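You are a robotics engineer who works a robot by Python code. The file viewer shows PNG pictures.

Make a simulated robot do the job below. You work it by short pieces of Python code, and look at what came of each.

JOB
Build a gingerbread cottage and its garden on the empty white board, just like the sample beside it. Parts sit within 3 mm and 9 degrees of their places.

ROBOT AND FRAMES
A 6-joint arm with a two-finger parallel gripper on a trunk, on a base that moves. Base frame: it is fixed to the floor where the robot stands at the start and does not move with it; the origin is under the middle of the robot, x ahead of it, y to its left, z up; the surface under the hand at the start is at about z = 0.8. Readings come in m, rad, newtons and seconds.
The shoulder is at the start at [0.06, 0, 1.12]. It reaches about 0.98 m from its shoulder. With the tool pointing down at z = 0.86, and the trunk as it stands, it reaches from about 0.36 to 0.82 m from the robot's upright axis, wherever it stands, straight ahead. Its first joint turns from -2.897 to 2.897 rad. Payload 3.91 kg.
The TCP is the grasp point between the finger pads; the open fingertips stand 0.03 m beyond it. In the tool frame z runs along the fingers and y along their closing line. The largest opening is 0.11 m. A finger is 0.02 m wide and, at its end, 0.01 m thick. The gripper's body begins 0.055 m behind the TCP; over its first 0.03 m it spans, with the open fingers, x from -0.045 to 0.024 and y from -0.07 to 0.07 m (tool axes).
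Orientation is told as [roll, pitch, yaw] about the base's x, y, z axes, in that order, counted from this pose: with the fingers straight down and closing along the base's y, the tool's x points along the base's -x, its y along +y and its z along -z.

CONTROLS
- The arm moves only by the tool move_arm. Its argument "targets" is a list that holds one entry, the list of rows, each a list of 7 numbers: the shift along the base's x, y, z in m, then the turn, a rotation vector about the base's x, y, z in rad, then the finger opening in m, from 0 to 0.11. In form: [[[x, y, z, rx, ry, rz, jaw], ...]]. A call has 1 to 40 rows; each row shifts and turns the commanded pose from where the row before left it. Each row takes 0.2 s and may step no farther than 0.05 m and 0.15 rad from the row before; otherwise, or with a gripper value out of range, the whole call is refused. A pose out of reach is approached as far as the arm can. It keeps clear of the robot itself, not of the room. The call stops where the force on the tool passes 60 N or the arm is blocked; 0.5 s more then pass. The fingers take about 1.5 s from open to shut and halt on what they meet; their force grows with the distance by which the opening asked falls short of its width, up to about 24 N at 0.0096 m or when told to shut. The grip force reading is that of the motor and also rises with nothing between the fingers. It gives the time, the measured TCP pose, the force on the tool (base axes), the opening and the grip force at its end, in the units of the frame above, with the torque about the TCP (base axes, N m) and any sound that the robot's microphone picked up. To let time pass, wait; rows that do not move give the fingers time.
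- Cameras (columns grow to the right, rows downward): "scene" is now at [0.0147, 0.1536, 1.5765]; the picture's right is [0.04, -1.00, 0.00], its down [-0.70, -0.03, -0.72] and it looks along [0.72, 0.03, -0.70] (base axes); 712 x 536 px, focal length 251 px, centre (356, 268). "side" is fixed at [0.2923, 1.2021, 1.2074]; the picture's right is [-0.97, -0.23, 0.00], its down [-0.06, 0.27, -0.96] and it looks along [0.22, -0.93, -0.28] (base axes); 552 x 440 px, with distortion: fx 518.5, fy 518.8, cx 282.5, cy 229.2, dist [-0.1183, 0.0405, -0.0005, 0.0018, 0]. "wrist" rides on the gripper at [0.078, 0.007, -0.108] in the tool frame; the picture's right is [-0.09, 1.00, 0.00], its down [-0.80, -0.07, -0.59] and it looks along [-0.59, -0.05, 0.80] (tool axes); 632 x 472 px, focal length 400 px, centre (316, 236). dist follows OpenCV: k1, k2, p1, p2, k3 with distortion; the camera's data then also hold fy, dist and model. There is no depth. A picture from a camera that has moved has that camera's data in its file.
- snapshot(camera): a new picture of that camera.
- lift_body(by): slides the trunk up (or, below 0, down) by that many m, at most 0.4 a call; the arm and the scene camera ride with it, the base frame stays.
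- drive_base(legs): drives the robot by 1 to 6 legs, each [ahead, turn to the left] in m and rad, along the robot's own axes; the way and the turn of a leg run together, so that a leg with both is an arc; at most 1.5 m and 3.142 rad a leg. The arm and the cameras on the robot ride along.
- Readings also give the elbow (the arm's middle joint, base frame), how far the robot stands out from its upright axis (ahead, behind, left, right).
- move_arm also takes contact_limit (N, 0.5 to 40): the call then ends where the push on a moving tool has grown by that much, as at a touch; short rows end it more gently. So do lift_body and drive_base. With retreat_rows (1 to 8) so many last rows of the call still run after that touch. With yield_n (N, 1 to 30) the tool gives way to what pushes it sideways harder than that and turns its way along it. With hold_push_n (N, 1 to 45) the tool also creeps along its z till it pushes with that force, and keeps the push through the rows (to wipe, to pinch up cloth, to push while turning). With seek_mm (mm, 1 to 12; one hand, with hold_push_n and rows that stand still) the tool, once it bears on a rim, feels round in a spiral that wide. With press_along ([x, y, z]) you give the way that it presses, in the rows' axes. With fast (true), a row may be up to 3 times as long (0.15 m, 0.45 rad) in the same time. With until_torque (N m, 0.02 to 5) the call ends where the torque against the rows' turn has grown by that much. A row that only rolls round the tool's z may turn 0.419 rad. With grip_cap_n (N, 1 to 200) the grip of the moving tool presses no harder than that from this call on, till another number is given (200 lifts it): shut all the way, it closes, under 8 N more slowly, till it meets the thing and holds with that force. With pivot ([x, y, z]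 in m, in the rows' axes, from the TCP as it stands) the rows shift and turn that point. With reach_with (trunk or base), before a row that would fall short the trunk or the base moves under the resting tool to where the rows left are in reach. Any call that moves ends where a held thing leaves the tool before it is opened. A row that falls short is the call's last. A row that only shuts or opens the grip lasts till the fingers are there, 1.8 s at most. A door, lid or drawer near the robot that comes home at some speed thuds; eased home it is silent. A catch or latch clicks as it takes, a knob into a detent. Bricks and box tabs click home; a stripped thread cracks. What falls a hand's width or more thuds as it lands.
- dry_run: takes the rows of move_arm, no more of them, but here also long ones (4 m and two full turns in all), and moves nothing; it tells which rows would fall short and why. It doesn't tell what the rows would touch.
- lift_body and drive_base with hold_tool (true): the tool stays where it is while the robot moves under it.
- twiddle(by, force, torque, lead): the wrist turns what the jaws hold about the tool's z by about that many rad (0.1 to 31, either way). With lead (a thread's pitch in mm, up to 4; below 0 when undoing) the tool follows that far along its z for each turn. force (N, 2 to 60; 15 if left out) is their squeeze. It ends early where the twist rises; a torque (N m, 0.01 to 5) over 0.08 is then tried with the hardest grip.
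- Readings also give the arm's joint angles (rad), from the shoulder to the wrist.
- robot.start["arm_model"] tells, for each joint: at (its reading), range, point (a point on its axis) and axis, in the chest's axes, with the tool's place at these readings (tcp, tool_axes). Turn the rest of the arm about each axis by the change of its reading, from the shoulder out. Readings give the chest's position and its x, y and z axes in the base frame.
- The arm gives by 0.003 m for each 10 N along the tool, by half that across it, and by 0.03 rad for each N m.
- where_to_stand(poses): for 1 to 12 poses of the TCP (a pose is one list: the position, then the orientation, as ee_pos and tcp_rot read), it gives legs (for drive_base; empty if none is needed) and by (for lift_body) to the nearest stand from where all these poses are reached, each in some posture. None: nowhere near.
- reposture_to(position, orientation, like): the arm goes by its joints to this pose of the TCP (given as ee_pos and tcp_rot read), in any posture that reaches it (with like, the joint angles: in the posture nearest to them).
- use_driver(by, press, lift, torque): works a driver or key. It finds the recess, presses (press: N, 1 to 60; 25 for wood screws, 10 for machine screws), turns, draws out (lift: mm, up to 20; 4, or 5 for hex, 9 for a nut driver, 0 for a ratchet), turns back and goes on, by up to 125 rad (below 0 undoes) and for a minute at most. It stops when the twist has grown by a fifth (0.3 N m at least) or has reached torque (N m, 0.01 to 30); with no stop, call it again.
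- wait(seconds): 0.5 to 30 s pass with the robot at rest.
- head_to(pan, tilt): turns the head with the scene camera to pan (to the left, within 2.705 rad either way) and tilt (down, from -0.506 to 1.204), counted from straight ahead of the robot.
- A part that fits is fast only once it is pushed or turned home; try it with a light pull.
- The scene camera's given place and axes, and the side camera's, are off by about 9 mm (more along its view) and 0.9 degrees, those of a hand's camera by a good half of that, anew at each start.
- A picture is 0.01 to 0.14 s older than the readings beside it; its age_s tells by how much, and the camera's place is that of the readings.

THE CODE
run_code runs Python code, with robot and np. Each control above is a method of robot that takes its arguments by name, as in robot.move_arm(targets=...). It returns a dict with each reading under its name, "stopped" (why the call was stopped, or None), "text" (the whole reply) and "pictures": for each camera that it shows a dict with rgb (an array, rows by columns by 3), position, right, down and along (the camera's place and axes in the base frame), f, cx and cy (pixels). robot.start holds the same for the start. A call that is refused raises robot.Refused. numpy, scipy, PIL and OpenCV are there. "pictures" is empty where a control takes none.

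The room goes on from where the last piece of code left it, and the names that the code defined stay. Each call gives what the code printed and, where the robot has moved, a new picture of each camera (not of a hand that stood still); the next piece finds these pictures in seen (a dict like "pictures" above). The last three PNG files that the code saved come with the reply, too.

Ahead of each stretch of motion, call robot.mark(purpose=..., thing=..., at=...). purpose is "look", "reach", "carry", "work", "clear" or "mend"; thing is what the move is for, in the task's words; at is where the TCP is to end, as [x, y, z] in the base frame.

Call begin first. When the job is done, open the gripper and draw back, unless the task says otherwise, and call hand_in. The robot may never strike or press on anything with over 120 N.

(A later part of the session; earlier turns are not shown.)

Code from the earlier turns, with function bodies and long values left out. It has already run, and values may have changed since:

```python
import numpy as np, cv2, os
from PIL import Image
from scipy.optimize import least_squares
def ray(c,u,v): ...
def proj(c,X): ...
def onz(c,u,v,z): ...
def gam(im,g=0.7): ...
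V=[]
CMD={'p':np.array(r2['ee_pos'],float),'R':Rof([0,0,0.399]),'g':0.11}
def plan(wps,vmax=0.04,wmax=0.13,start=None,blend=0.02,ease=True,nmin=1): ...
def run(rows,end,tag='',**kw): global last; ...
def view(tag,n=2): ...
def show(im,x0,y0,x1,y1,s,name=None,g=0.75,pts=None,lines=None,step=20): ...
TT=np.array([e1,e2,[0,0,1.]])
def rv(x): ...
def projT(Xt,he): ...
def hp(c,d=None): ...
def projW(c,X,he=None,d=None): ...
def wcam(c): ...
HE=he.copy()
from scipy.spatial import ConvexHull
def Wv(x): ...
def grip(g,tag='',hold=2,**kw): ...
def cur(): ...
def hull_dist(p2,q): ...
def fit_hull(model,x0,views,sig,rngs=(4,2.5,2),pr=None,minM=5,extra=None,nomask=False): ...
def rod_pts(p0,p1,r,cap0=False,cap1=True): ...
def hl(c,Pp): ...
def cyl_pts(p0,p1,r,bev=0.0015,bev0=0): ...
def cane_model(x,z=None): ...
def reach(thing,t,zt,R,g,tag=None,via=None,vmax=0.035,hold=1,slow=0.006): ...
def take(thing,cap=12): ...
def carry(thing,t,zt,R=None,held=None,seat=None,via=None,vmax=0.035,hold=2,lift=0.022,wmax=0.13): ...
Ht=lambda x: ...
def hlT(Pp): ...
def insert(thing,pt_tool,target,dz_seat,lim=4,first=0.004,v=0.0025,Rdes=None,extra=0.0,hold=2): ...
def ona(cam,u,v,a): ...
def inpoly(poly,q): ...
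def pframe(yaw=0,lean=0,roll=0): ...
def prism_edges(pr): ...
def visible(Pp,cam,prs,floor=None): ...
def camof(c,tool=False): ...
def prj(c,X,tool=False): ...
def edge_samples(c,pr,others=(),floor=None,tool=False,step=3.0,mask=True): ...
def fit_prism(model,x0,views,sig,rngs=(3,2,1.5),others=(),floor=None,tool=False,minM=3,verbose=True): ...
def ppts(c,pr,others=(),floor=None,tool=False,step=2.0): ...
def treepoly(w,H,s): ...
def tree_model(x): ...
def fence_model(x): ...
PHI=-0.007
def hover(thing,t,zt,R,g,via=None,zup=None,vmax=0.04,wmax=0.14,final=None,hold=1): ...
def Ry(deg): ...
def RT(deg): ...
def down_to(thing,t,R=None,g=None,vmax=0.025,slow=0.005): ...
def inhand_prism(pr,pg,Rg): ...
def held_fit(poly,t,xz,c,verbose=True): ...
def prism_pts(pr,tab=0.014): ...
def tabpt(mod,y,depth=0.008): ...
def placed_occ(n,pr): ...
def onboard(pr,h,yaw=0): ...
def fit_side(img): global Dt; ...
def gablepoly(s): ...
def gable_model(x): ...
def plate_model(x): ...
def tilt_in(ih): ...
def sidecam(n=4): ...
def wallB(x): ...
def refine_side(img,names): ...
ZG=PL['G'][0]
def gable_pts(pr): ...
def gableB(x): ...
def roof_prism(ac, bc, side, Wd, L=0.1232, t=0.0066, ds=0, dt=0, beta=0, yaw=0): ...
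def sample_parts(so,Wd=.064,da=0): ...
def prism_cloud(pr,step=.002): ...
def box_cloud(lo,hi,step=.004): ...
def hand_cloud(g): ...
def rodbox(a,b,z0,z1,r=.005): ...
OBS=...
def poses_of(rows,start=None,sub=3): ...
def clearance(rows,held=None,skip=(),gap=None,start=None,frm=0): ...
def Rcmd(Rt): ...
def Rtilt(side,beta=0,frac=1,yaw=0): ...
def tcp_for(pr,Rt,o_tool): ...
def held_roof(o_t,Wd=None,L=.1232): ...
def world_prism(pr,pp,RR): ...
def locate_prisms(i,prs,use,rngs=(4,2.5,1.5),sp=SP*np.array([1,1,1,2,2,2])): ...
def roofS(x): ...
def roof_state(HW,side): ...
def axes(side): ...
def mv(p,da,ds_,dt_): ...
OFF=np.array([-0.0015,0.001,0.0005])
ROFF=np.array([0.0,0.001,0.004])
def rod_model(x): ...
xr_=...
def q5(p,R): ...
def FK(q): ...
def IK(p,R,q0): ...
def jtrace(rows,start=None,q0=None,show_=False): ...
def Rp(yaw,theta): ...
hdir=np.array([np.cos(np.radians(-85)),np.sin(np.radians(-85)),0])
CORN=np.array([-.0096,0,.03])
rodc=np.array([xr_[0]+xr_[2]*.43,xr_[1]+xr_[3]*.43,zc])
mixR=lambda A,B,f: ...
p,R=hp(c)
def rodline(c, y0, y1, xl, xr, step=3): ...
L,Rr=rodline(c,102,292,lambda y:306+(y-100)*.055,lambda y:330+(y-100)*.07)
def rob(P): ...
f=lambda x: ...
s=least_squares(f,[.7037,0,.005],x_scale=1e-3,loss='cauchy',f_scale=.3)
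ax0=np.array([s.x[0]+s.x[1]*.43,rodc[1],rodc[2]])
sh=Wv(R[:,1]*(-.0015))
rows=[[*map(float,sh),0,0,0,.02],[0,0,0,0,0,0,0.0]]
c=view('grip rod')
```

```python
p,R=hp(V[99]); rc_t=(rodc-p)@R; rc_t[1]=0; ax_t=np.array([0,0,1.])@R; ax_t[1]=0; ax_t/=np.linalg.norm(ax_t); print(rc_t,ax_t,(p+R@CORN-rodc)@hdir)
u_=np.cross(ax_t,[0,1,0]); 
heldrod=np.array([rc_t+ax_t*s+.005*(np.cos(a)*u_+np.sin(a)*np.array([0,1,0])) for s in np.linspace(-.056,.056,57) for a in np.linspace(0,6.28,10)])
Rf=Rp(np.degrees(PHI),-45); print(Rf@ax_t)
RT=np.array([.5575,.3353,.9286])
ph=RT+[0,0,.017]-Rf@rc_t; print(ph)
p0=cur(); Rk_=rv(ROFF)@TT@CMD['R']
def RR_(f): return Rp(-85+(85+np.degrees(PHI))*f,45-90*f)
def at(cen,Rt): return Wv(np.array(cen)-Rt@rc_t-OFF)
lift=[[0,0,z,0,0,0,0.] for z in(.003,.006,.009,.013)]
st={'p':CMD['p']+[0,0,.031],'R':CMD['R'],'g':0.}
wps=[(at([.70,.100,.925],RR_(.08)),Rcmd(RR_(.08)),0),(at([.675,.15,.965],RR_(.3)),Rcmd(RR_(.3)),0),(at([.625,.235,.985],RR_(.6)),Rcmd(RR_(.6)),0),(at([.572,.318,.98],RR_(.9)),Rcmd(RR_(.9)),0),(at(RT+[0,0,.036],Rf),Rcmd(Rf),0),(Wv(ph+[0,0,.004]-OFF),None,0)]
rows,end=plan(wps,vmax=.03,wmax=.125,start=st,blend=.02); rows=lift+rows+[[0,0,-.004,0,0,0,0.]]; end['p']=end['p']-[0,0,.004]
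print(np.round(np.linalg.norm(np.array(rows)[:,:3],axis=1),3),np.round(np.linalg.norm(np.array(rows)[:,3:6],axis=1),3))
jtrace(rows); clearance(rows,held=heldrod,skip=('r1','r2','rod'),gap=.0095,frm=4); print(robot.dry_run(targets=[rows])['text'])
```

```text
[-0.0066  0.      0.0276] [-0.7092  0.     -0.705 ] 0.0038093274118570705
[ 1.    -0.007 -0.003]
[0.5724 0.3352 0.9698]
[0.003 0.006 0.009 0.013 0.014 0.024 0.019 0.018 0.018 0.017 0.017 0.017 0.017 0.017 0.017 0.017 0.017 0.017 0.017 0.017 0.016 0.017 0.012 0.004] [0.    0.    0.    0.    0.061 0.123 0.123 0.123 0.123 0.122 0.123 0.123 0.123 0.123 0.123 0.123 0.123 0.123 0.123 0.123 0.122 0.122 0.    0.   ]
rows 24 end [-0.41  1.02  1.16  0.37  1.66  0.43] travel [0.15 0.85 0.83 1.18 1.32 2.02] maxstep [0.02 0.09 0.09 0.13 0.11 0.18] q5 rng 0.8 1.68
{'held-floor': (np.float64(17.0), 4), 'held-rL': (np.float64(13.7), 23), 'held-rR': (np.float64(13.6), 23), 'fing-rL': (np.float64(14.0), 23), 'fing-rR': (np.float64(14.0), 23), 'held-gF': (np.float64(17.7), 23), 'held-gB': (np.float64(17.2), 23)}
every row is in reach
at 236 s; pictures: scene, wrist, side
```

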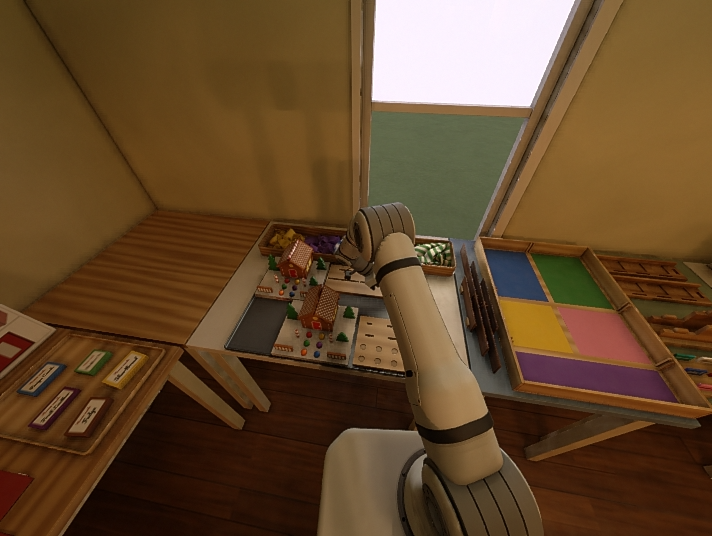

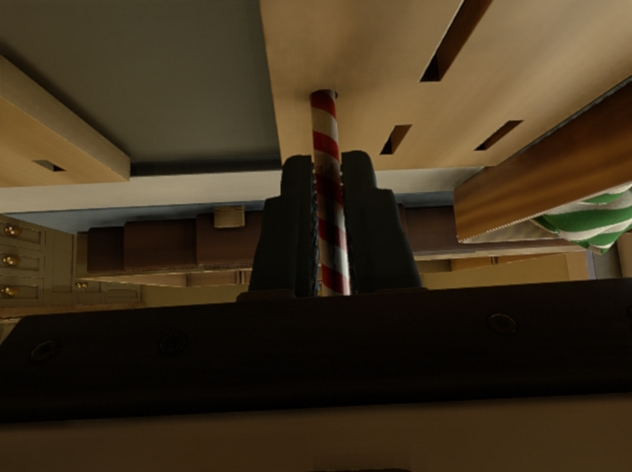

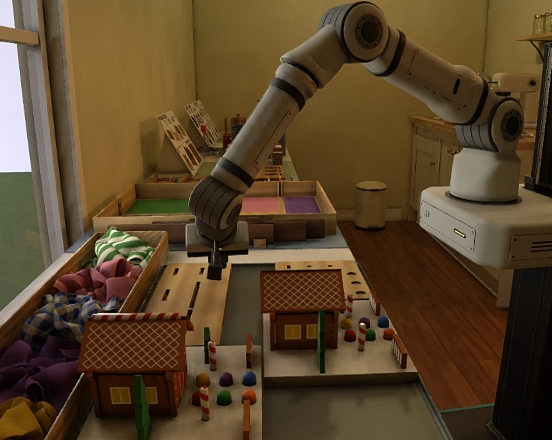

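```python
robot.mark(purpose='carry',thing='long candy cane for the roof ridge',at=[float(x) for x in Wv(ph-[0,0,.012])])
rest=rows[4:]; end_rest=end
run(lift,st,'lift rod'); c=view('rod lifted'); print(len(V)-1,hp(c)[0])
p,R=hp(c); mod=lambda c:(lambda p,R:cyl_pts(p+R@(rc_t-ax_t*.056),p+R@(rc_t+ax_t*.056),.0048,bev0=.0015))(*hp(c))
show(c['rgb'],160,0,480,320,3,'a.png',lines=[hl(c,mod(c))]); show(c['rgb'],260,20,380,200,5,'b.png')
```

```text
t 237.4 abz [0.7011 0.1137 0.9052] err mm [-0.7  0.7 -0.1] roterr [-0.003  0.003  0.002] F [0.2, 0.2, -0.4]  T [0.05, -0.02, 0.03] gap 0.0091 13.5 trunk 0.065   
100 [0.7006 0.1138 0.9059]
at 237 s; pictures: scene, wrist, side, a.png, b.png
```

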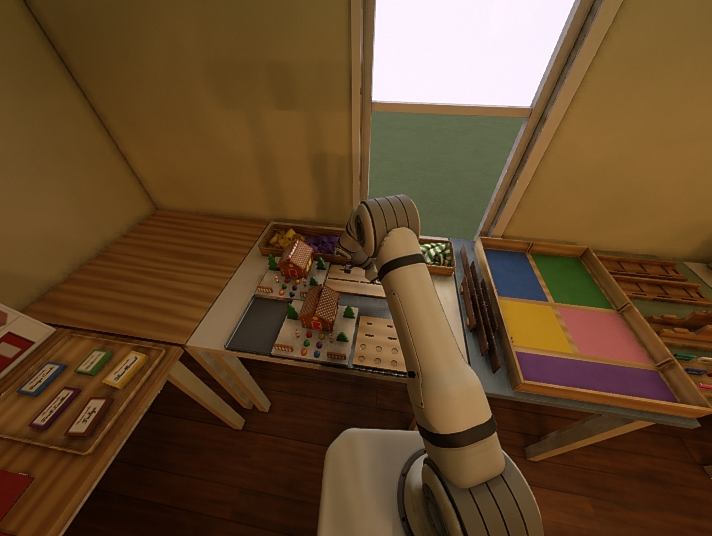

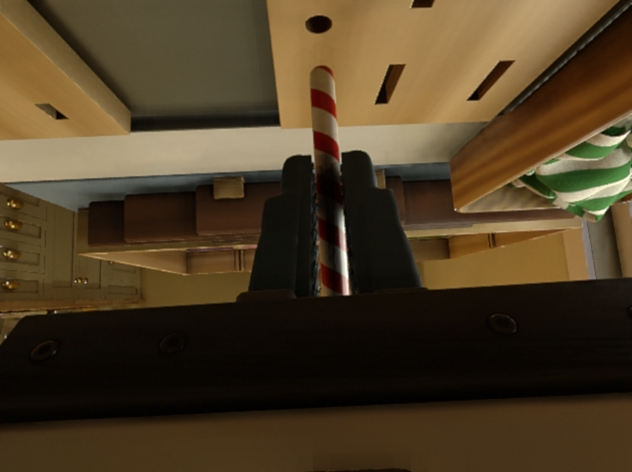

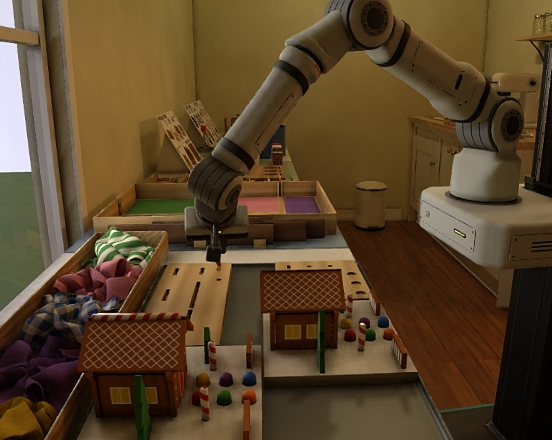

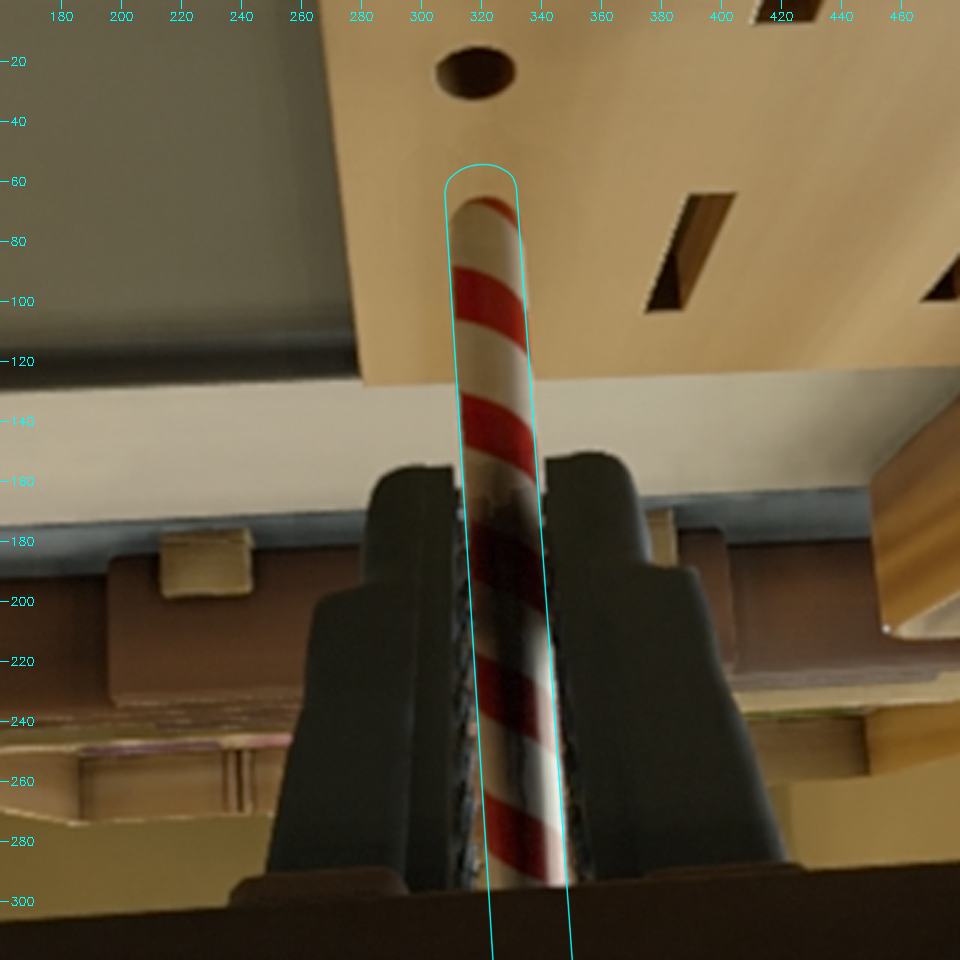

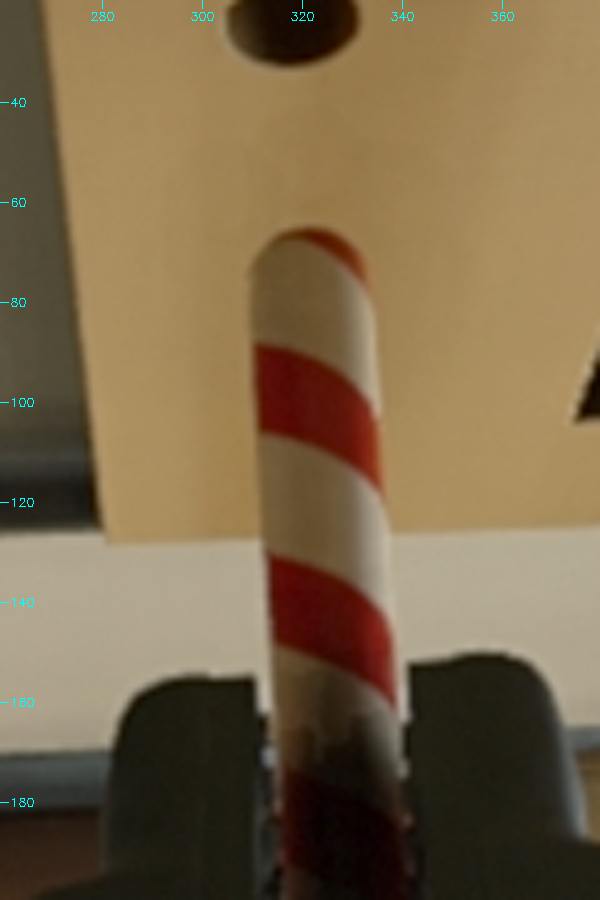

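```python
rc_t=rc_t+ax_t*.0018
ph=RT+[0,0,.016]-Rf@rc_t
wps=[(at([.70,.100,.925],RR_(.08)),Rcmd(RR_(.08)),0),(at([.675,.15,.965],RR_(.3)),Rcmd(RR_(.3)),0),(at([.625,.235,.985],RR_(.6)),Rcmd(RR_(.6)),0),(at([.572,.318,.98],RR_(.9)),Rcmd(RR_(.9)),0),(at(RT+[0,0,.036],Rf),Rcmd(Rf),0),(Wv(ph+[0,0,.004]-OFF),None,0)]
rows,end=plan(wps,vmax=.03,wmax=.125,blend=.02); rows=rows+[[0,0,-.004,0,0,0,0.]]; end['p']=end['p']-[0,0,.004]
clearance(rows,held=heldrod,skip=('r1','r2','rod'),gap=.0095)
run(rows,end,'rod over ridge'); c=view('rod hover'); print(len(V)-1,hp(c)[0],ph)
mod=lambda c:(lambda p,R:cyl_pts(p+R@(rc_t-ax_t*.054),p+R@(rc_t+ax_t*.054),.0048,bev=.003,bev0=.003))(*hp(c))
S1=sidecam(6)
hs=lambda k,Pp:(lambda p:(lambda v:np.vstack([v,v[:1]]))(p[ConvexHull(p).vertices]))(proj(k,Wv(Pp) if Pp.ndim==1 else Pp@TT))
show(c['rgb'],160,0,480,320,3,'a.png',lines=[hl(c,mod(c))])
show(S1['rgb'],245,235,360,300,10,'b.png')
```

```text
{'held-floor': (np.float64(16.8), 0), 'fing-rL': (np.float64(13.0), 19), 'fing-rR': (np.float64(13.0), 19), 'held-rL': (np.float64(12.7), 19), 'held-rR': (np.float64(12.7), 19), 'held-gF': (np.float64(16.7), 19), 'held-gB': (np.float64(16.2), 19)}
t 241.7 abz [0.5718 0.3345 0.9674] err mm [-0.3  0.3 -0.9] roterr [ 0.004 -0.     0.004] F [0.3, 0.0, -0.4]  T [0.0, -0.03, 0.03] gap 0.0091 13.4 trunk 0.065   
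101 [0.5714 0.3349 0.9684] [0.5706 0.3352 0.9688]
at 242 s; pictures: scene, wrist, side, a.png, b.png
```

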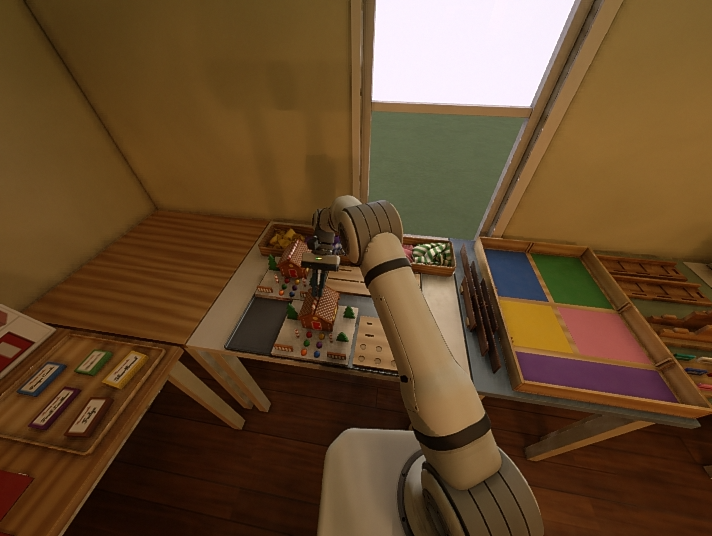

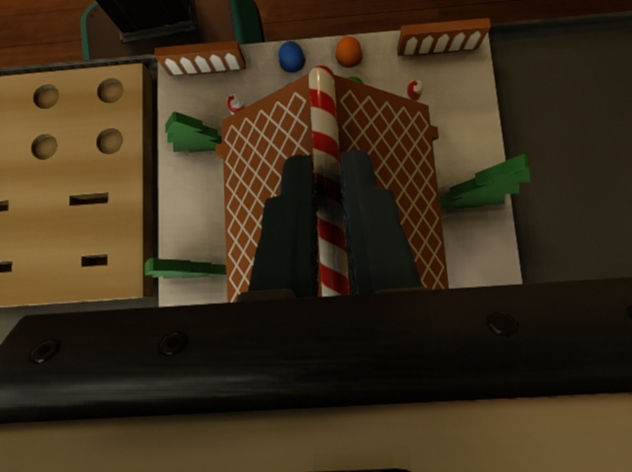

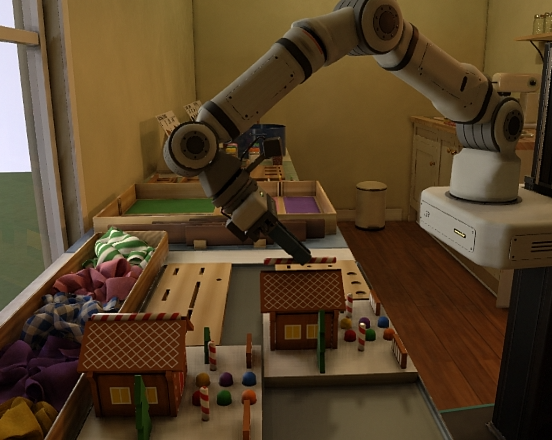

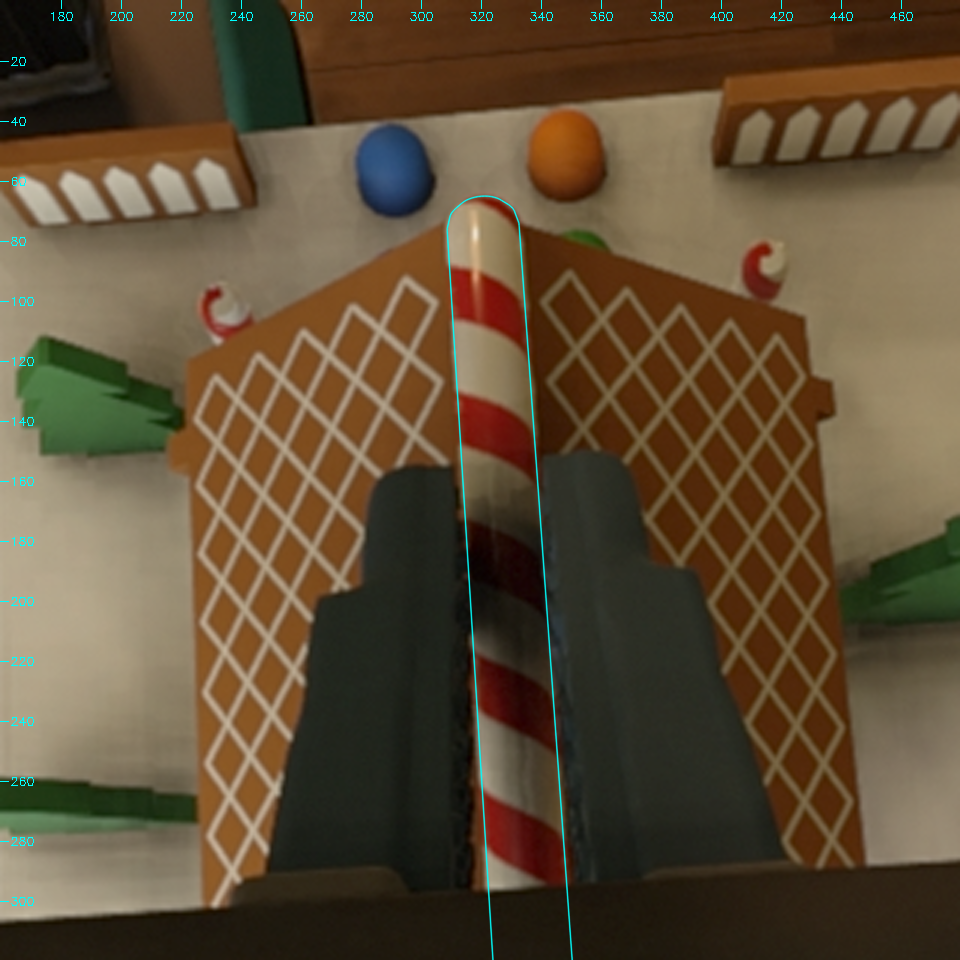

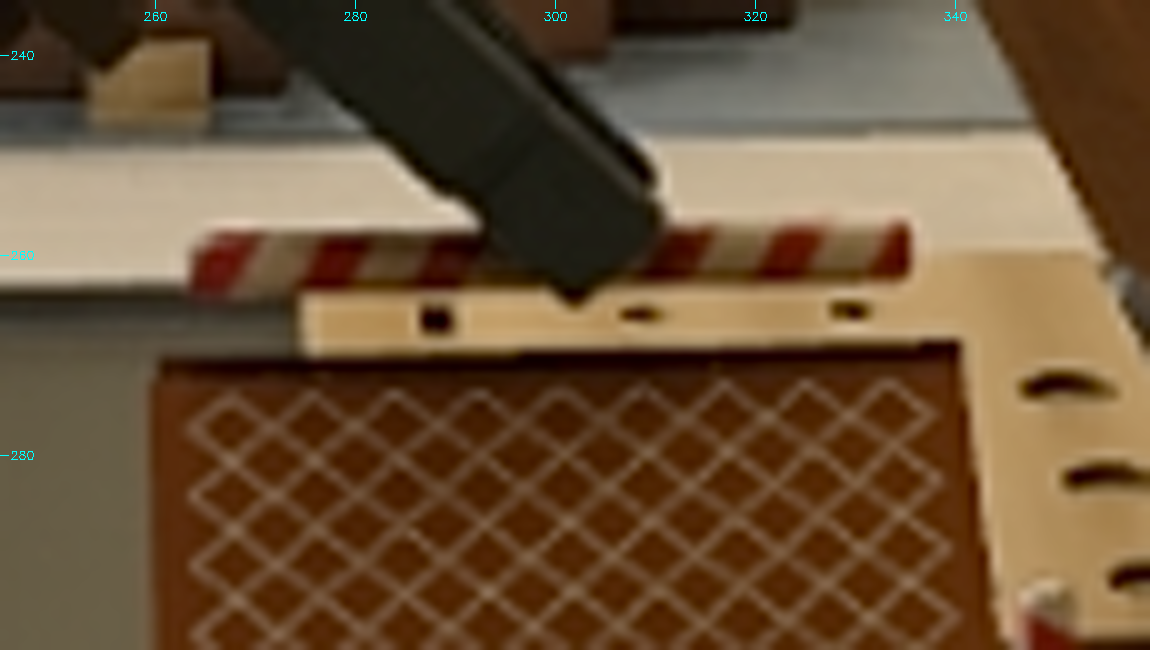

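```python
def onb(cam,u,v,b):
    o,d=ray(cam,u,v); return o+d*(b-o[1])/d[1]
b0=.3353
print('rod ends',onb(S1,263.4,261,b0),onb(S1,335.5,259.5,b0))
print('finger corner',onb(S1,302,265.3,b0+.008),' model',hp(c)[0]+hp(c)[1]@CORN)
print('right panel top corner line',onb(S1,260.4,270.3,b0-.0055),onb(S1,340.6,268.6,b0-.0055))
print('left panel top corner line',onb(S1,259.8,272.3,b0+.0055),onb(S1,340.8,270.7,b0+.0055))
def hs(k,Pp):
    p=proj(k,Pp); v=p[ConvexHull(p).vertices]; return np.vstack([v,v[:1]])
p,R=hp(c); print('model rod centre',p+R@rc_t,R@ax_t)
show(S1['rgb'],245,235,360,300,10,'a.png',lines=[hs(S1,mod(c)),hs(S1,OBS['rL']),hs(S1,OBS['rR'])])
show(S1['rgb'],75,300,205,345,10,'b.png',g=.6)
gl=lambda s:projW(c,np.array([[a,b0+s*.0055+PHI*(a-.5574),.927] for a in(.496,.62)]))
show(c['rgb'],200,40,460,200,5,'c.png',lines=[hl(c,OBS['rL']),hl(c,OBS['rR'])])
```

```text
rod ends [0.6142 0.3353 0.9448] [0.5049 0.3353 0.9445]
finger corner [0.5566 0.3433 0.9394]  model [0.557  0.3351 0.9403]
right panel top corner line [0.619  0.3298 0.9279] [0.4958 0.3298 0.9274]
left panel top corner line [0.62   0.3408 0.9289] [0.4972 0.3408 0.9282]
model rod centre [0.5584 0.3351 0.9442] [ 1.     -0.0069  0.0002]
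at 242 s; pictures: a.png, b.png, c.png
```

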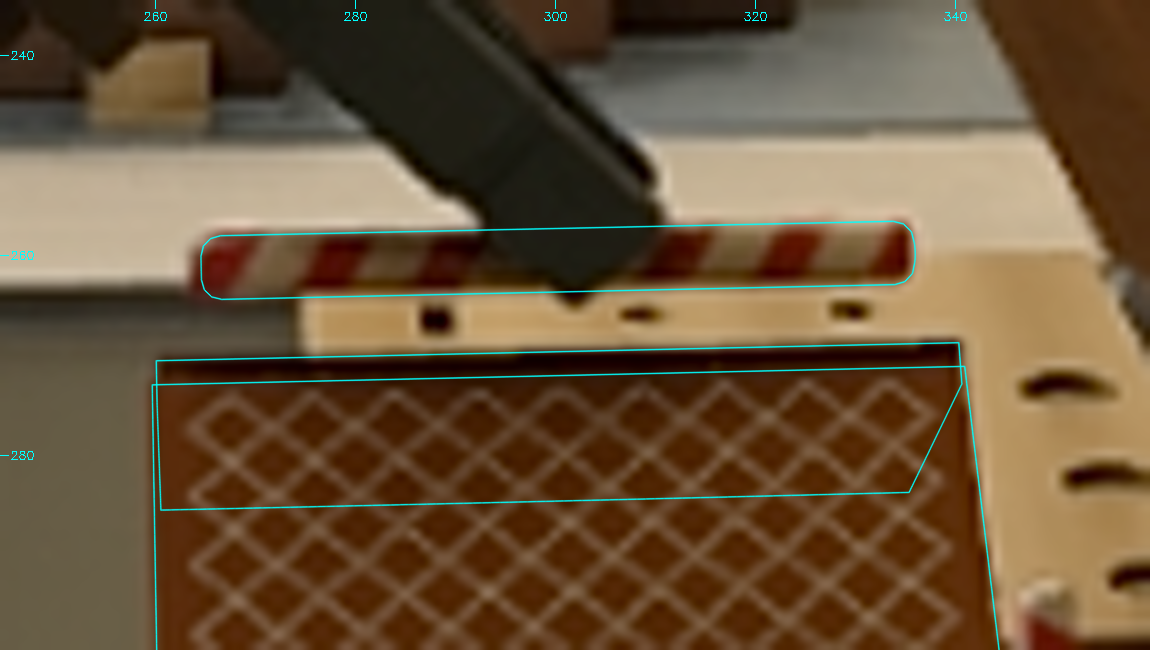

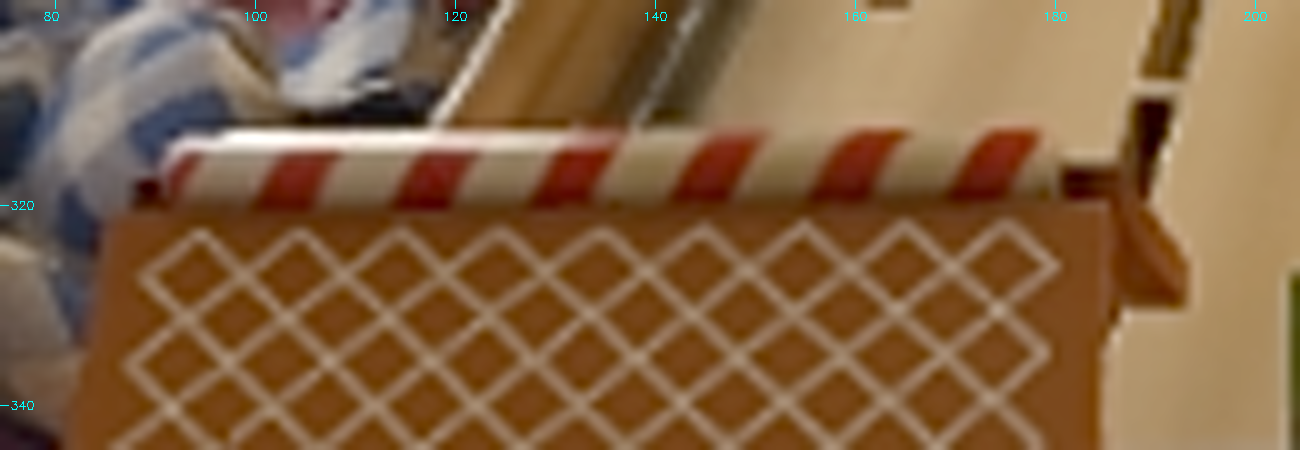

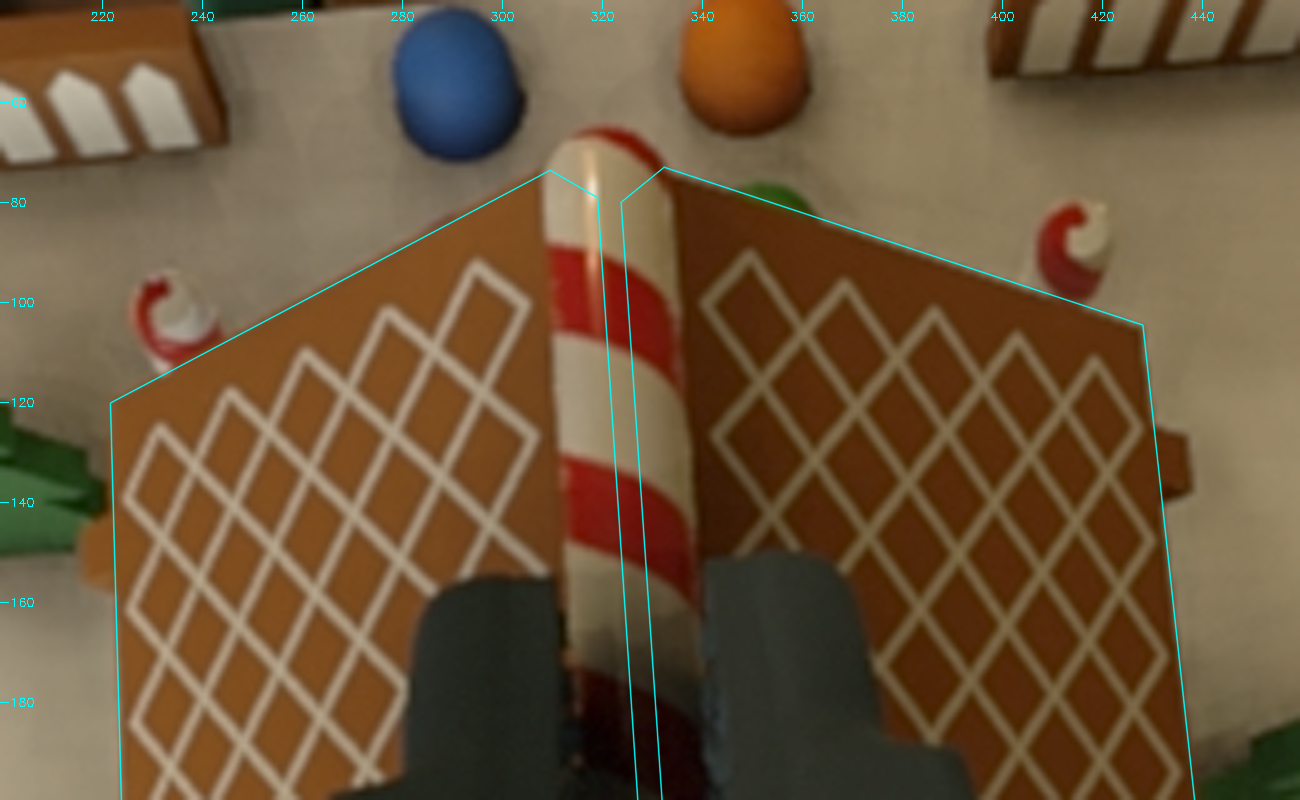

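```python
dv=[np.array([-.0013,0,-.004]),np.array([-.0007,0,-.004]),np.array([0,0,-.002]),np.array([0,0,-.001])]
rows=[[*map(float,Wv(d)),0,0,0,0.] for d in dv]
r=run(rows,{'p':CMD['p']+Wv(sum(dv))},'lower rod',contact_limit=4); c=view('rod low'); print(len(V)-1,hp(c)[0])
S2=sidecam(6); p,R=hp(c); print('model rod centre',p+R@rc_t,R@ax_t,'corner',p+R@CORN)
show(S2['rgb'],245,235,360,300,10,'a.png',lines=[hs(S2,mod(c))]); show(S2['rgb'],245,235,360,300,10,'b.png',g=.55)
show(c['rgb'],200,40,460,200,5,'c.png',lines=[hl(c,OBS['rL']),hl(c,OBS['rR'])])
```

```text
t 242.7 abz [0.569  0.3346 0.9569] err mm [-1.1  0.4 -0.4] roterr [ 0.004 -0.     0.004] F [-0.4, 0.1, 0.5]  T [-0.01, 0.02, -0.01] gap 0.0091 13.3 trunk 0.065   
102 [0.5694 0.3347 0.9577]
model rod centre [0.5564 0.3349 0.9334] [ 1.     -0.0068 -0.0003] corner [0.5551 0.3349 0.9296]
at 243 s; pictures: scene, wrist, side, a.png, b.png, c.png
```

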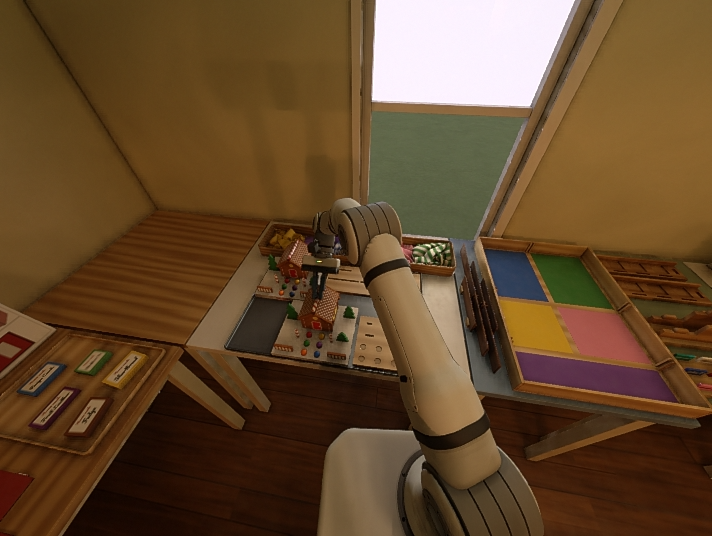

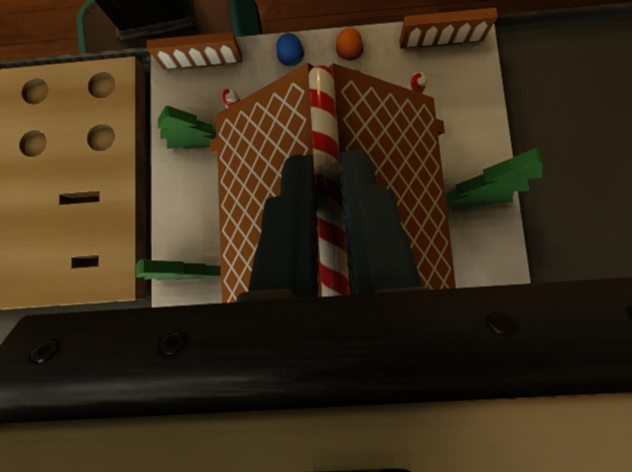

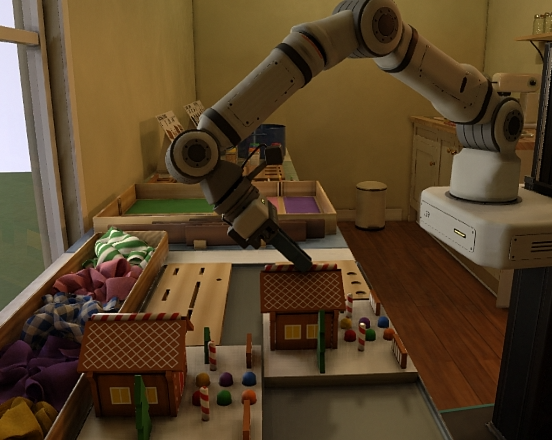

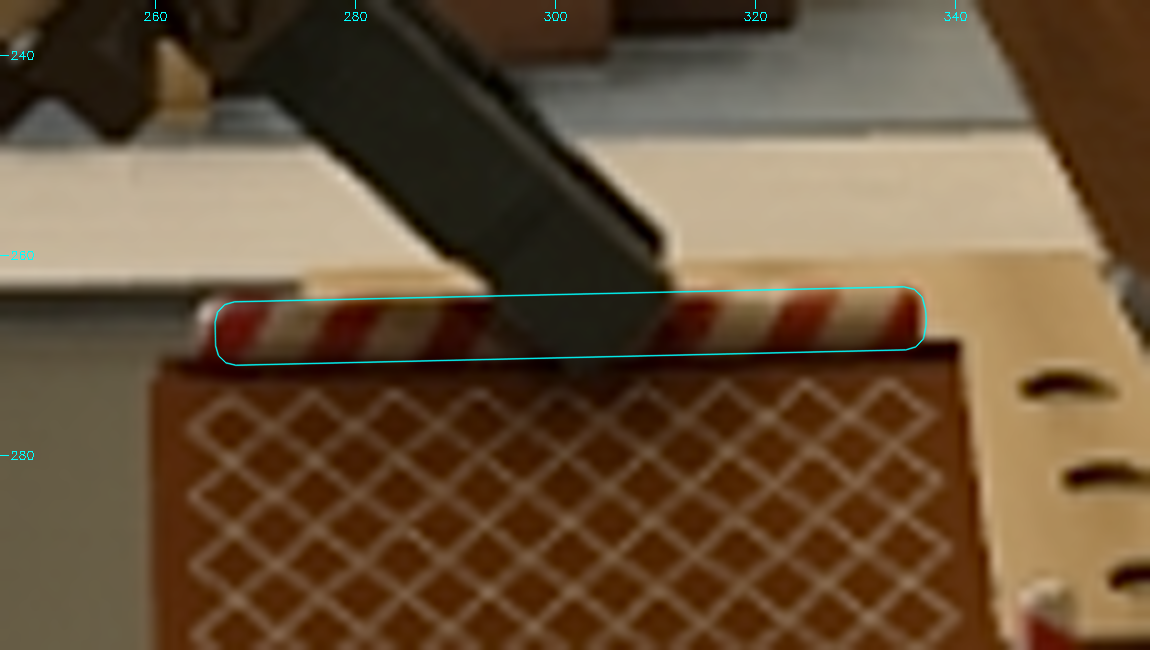

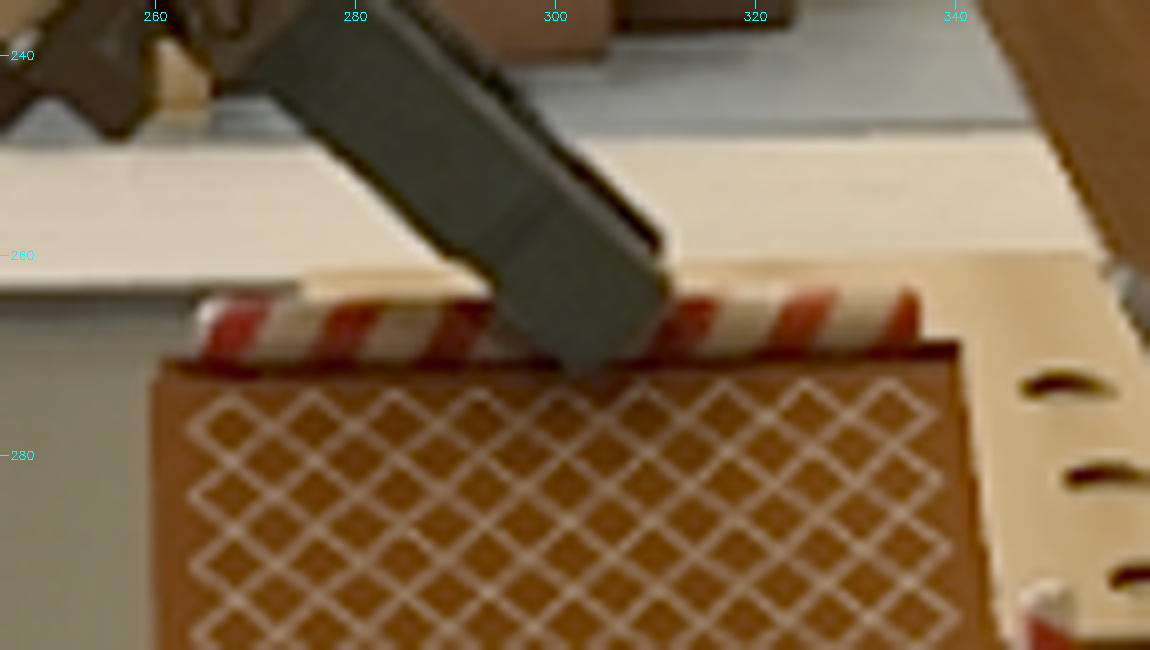

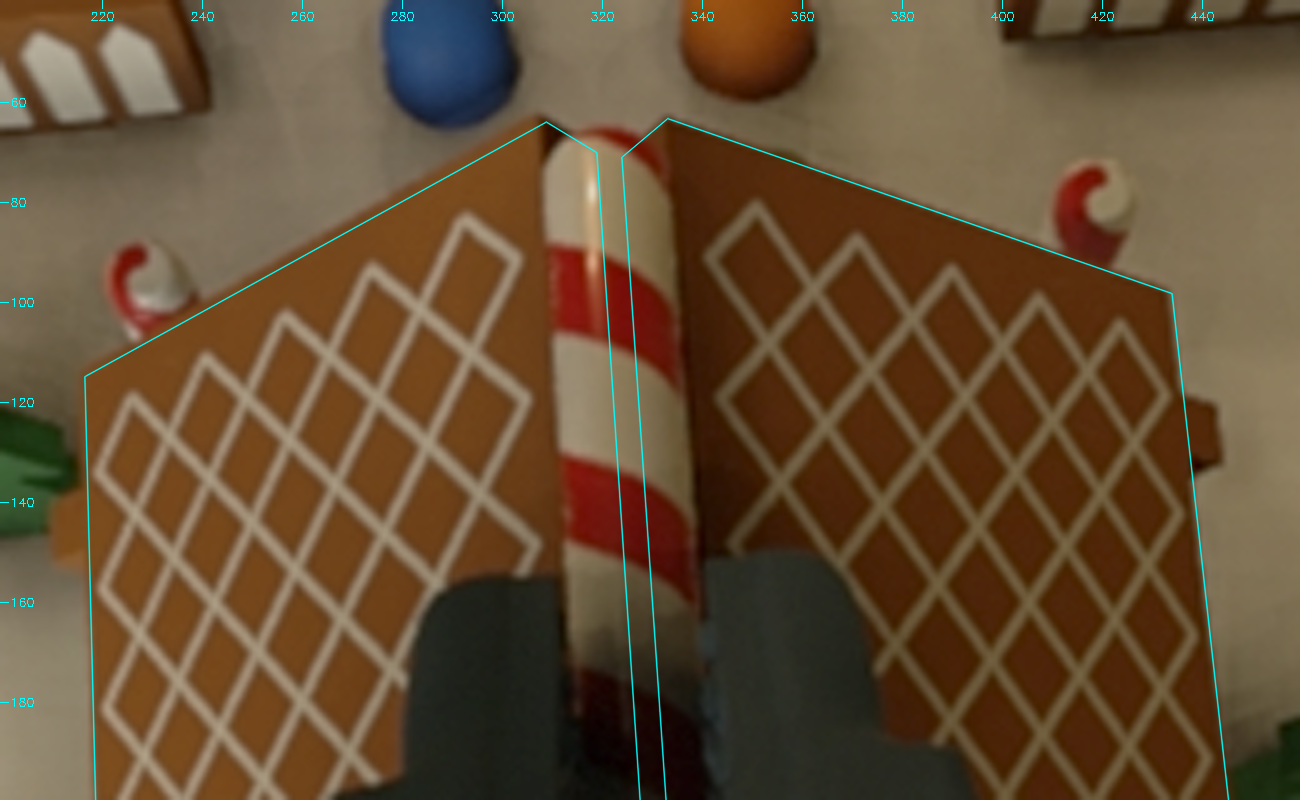

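```python
robot.mark(purpose='clear',thing='long candy cane on the roof ridge',at=[float(x) for x in CMD['p']+[0,0,.09]])
r=grip(.015,'release rod',hold=1); print(r['text'][-300:]); c=view('rod released')
S3=sidecam(6)
show(S3['rgb'],245,235,360,300,10,'b.png',g=.55)
show(c['rgb'],200,40,460,300,4,'c.png')
```

```text
t 243.5 abz [0.5693 0.3347 0.9565] err mm [-0.7  0.5 -0.8] roterr [ 0.004 -0.     0.004] F [-0.4, 0.0, 0.2] [0.37, 0.22, 0.25] T [0.06, 0.04, 0.0] gap 0.0152 0.2 trunk 0.065   
 -3.316]
trunk travel left (down, up): [-0.545, 0.065]
robot x, y, heading: [0.067, -0.0002, 0.396]
stands out: [0.745, 0.26, 0.347, 0.263]
chest position: [0.0667, 0.0039, 1.12]
chest axes: [[0.9215, 0.3885, -0.0003], [-0.3885, 0.9215, -0.0001], [0.0002, 0.0002, 1.0]]
head pan, tilt: [0.038, 0.771]
at 244 s; pictures: scene, wrist, side, b.png, c.png
```

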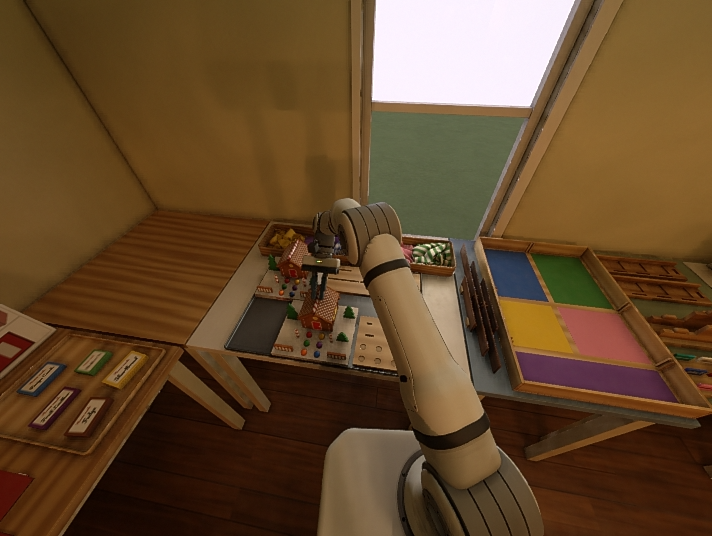

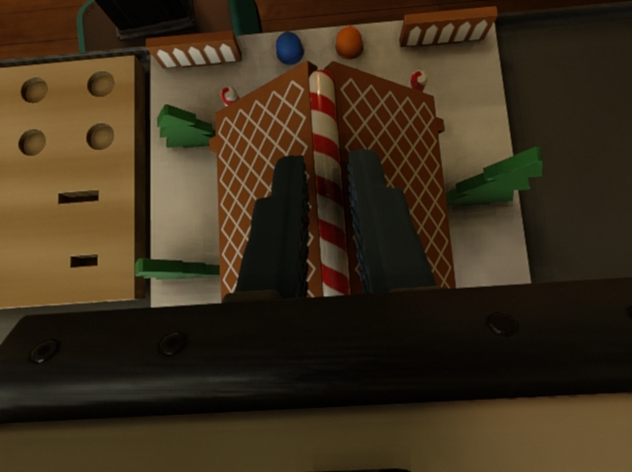

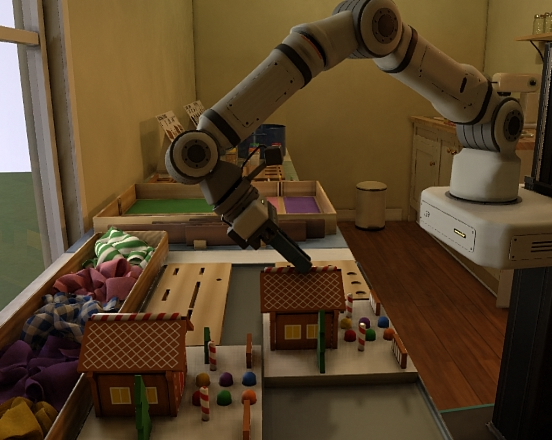

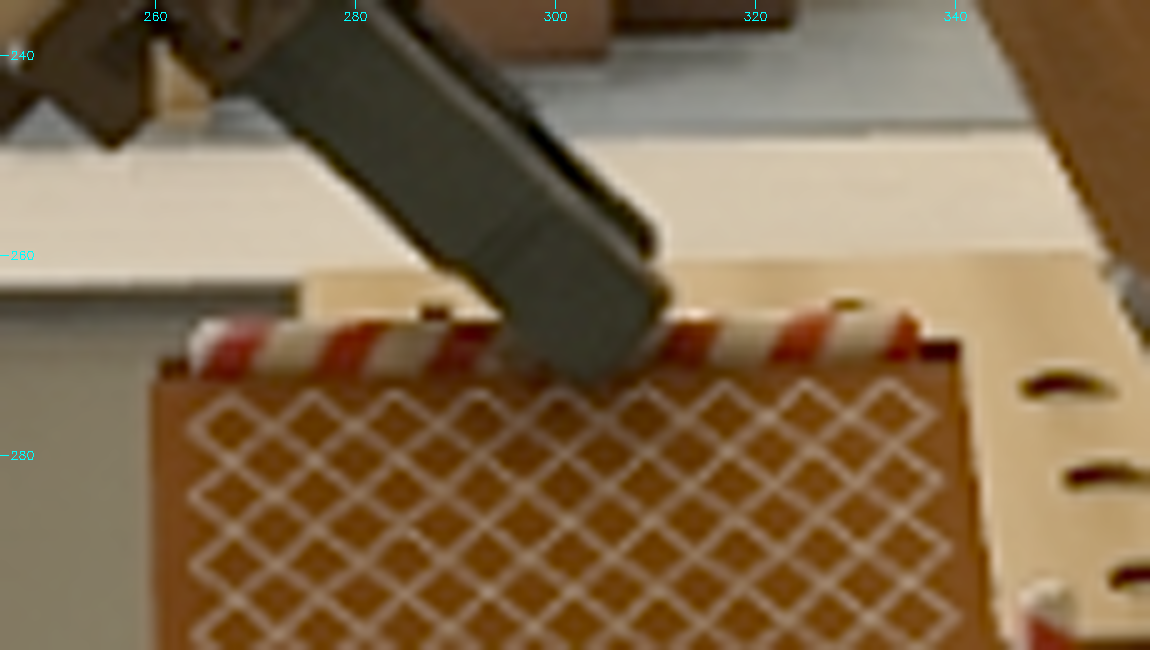

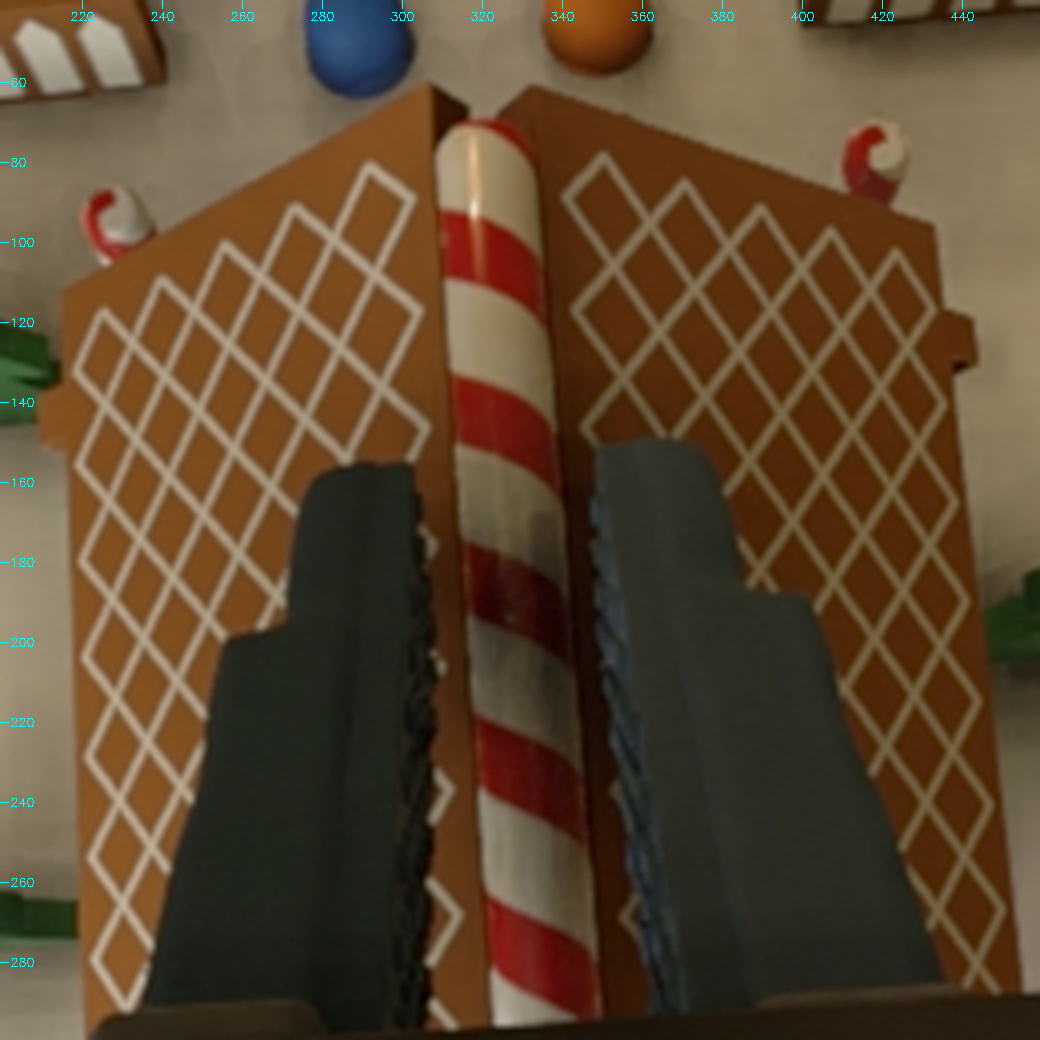

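```python
p0=cur(); Re=Rp(0,0); pe=np.array([.46,.32,1.10])
first=[[0,0,.005,0,0,0,.018],[0,0,.012,0,0,0,.028]]
st={'p':CMD['p']+[0,0,.017],'R':CMD['R'],'g':.028}
rows,end=plan([(Wv(p0+[-.005,0,.05]),Rcmd(Rp(0,-38)),.06),(Wv(pe-OFF),Rcmd(Re),.11)],vmax=.035,wmax=.125,start=st)
rows=first+rows+[[0,0,0,0,0,0,.11]]
jtrace(rows); clearance(rows,skip=('r1','r2','rod'),frm=1); print(robot.dry_run(targets=[rows])['text'])
robot.mark(purpose='clear',thing='finished cottage',at=[float(x) for x in end['p']])
run(rows,end,'draw back'); c=view('final',4); print(len(V)-1)
S4=sidecam(6)
Image.fromarray(cv2.resize(gam(c['rgb'],.7),None,fx=2.4,fy=2.4,interpolation=cv2.INTER_CUBIC)).save('a.png')
show(S4['rgb'],65,250,425,440,4,'b.png',g=.65)
```

```text
rows 11 end [-0.66  0.29  1.92 -0.    0.94  0.78] travel [0.25 0.74 0.74 0.37 0.75 0.36] maxstep [0.05 0.11 0.13 0.08 0.13 0.09] q5 rng 0.94 1.66
{'fing-rL': (np.float64(14.2), 1), 'fing-rR': (np.float64(14.2), 1)}
every row is in reach
t 246.2 abz [0.4587 0.3206 1.0991] err mm [-2.8  1.6 -0.4] roterr [0.003 0.001 0.002] F [0.2, 0.3, 0.6]  T [-0.03, 0.01, -0.02] gap 0.1097 0.0 trunk 0.065   
104
at 246 s; pictures: scene, wrist, side, a.png, b.png
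```

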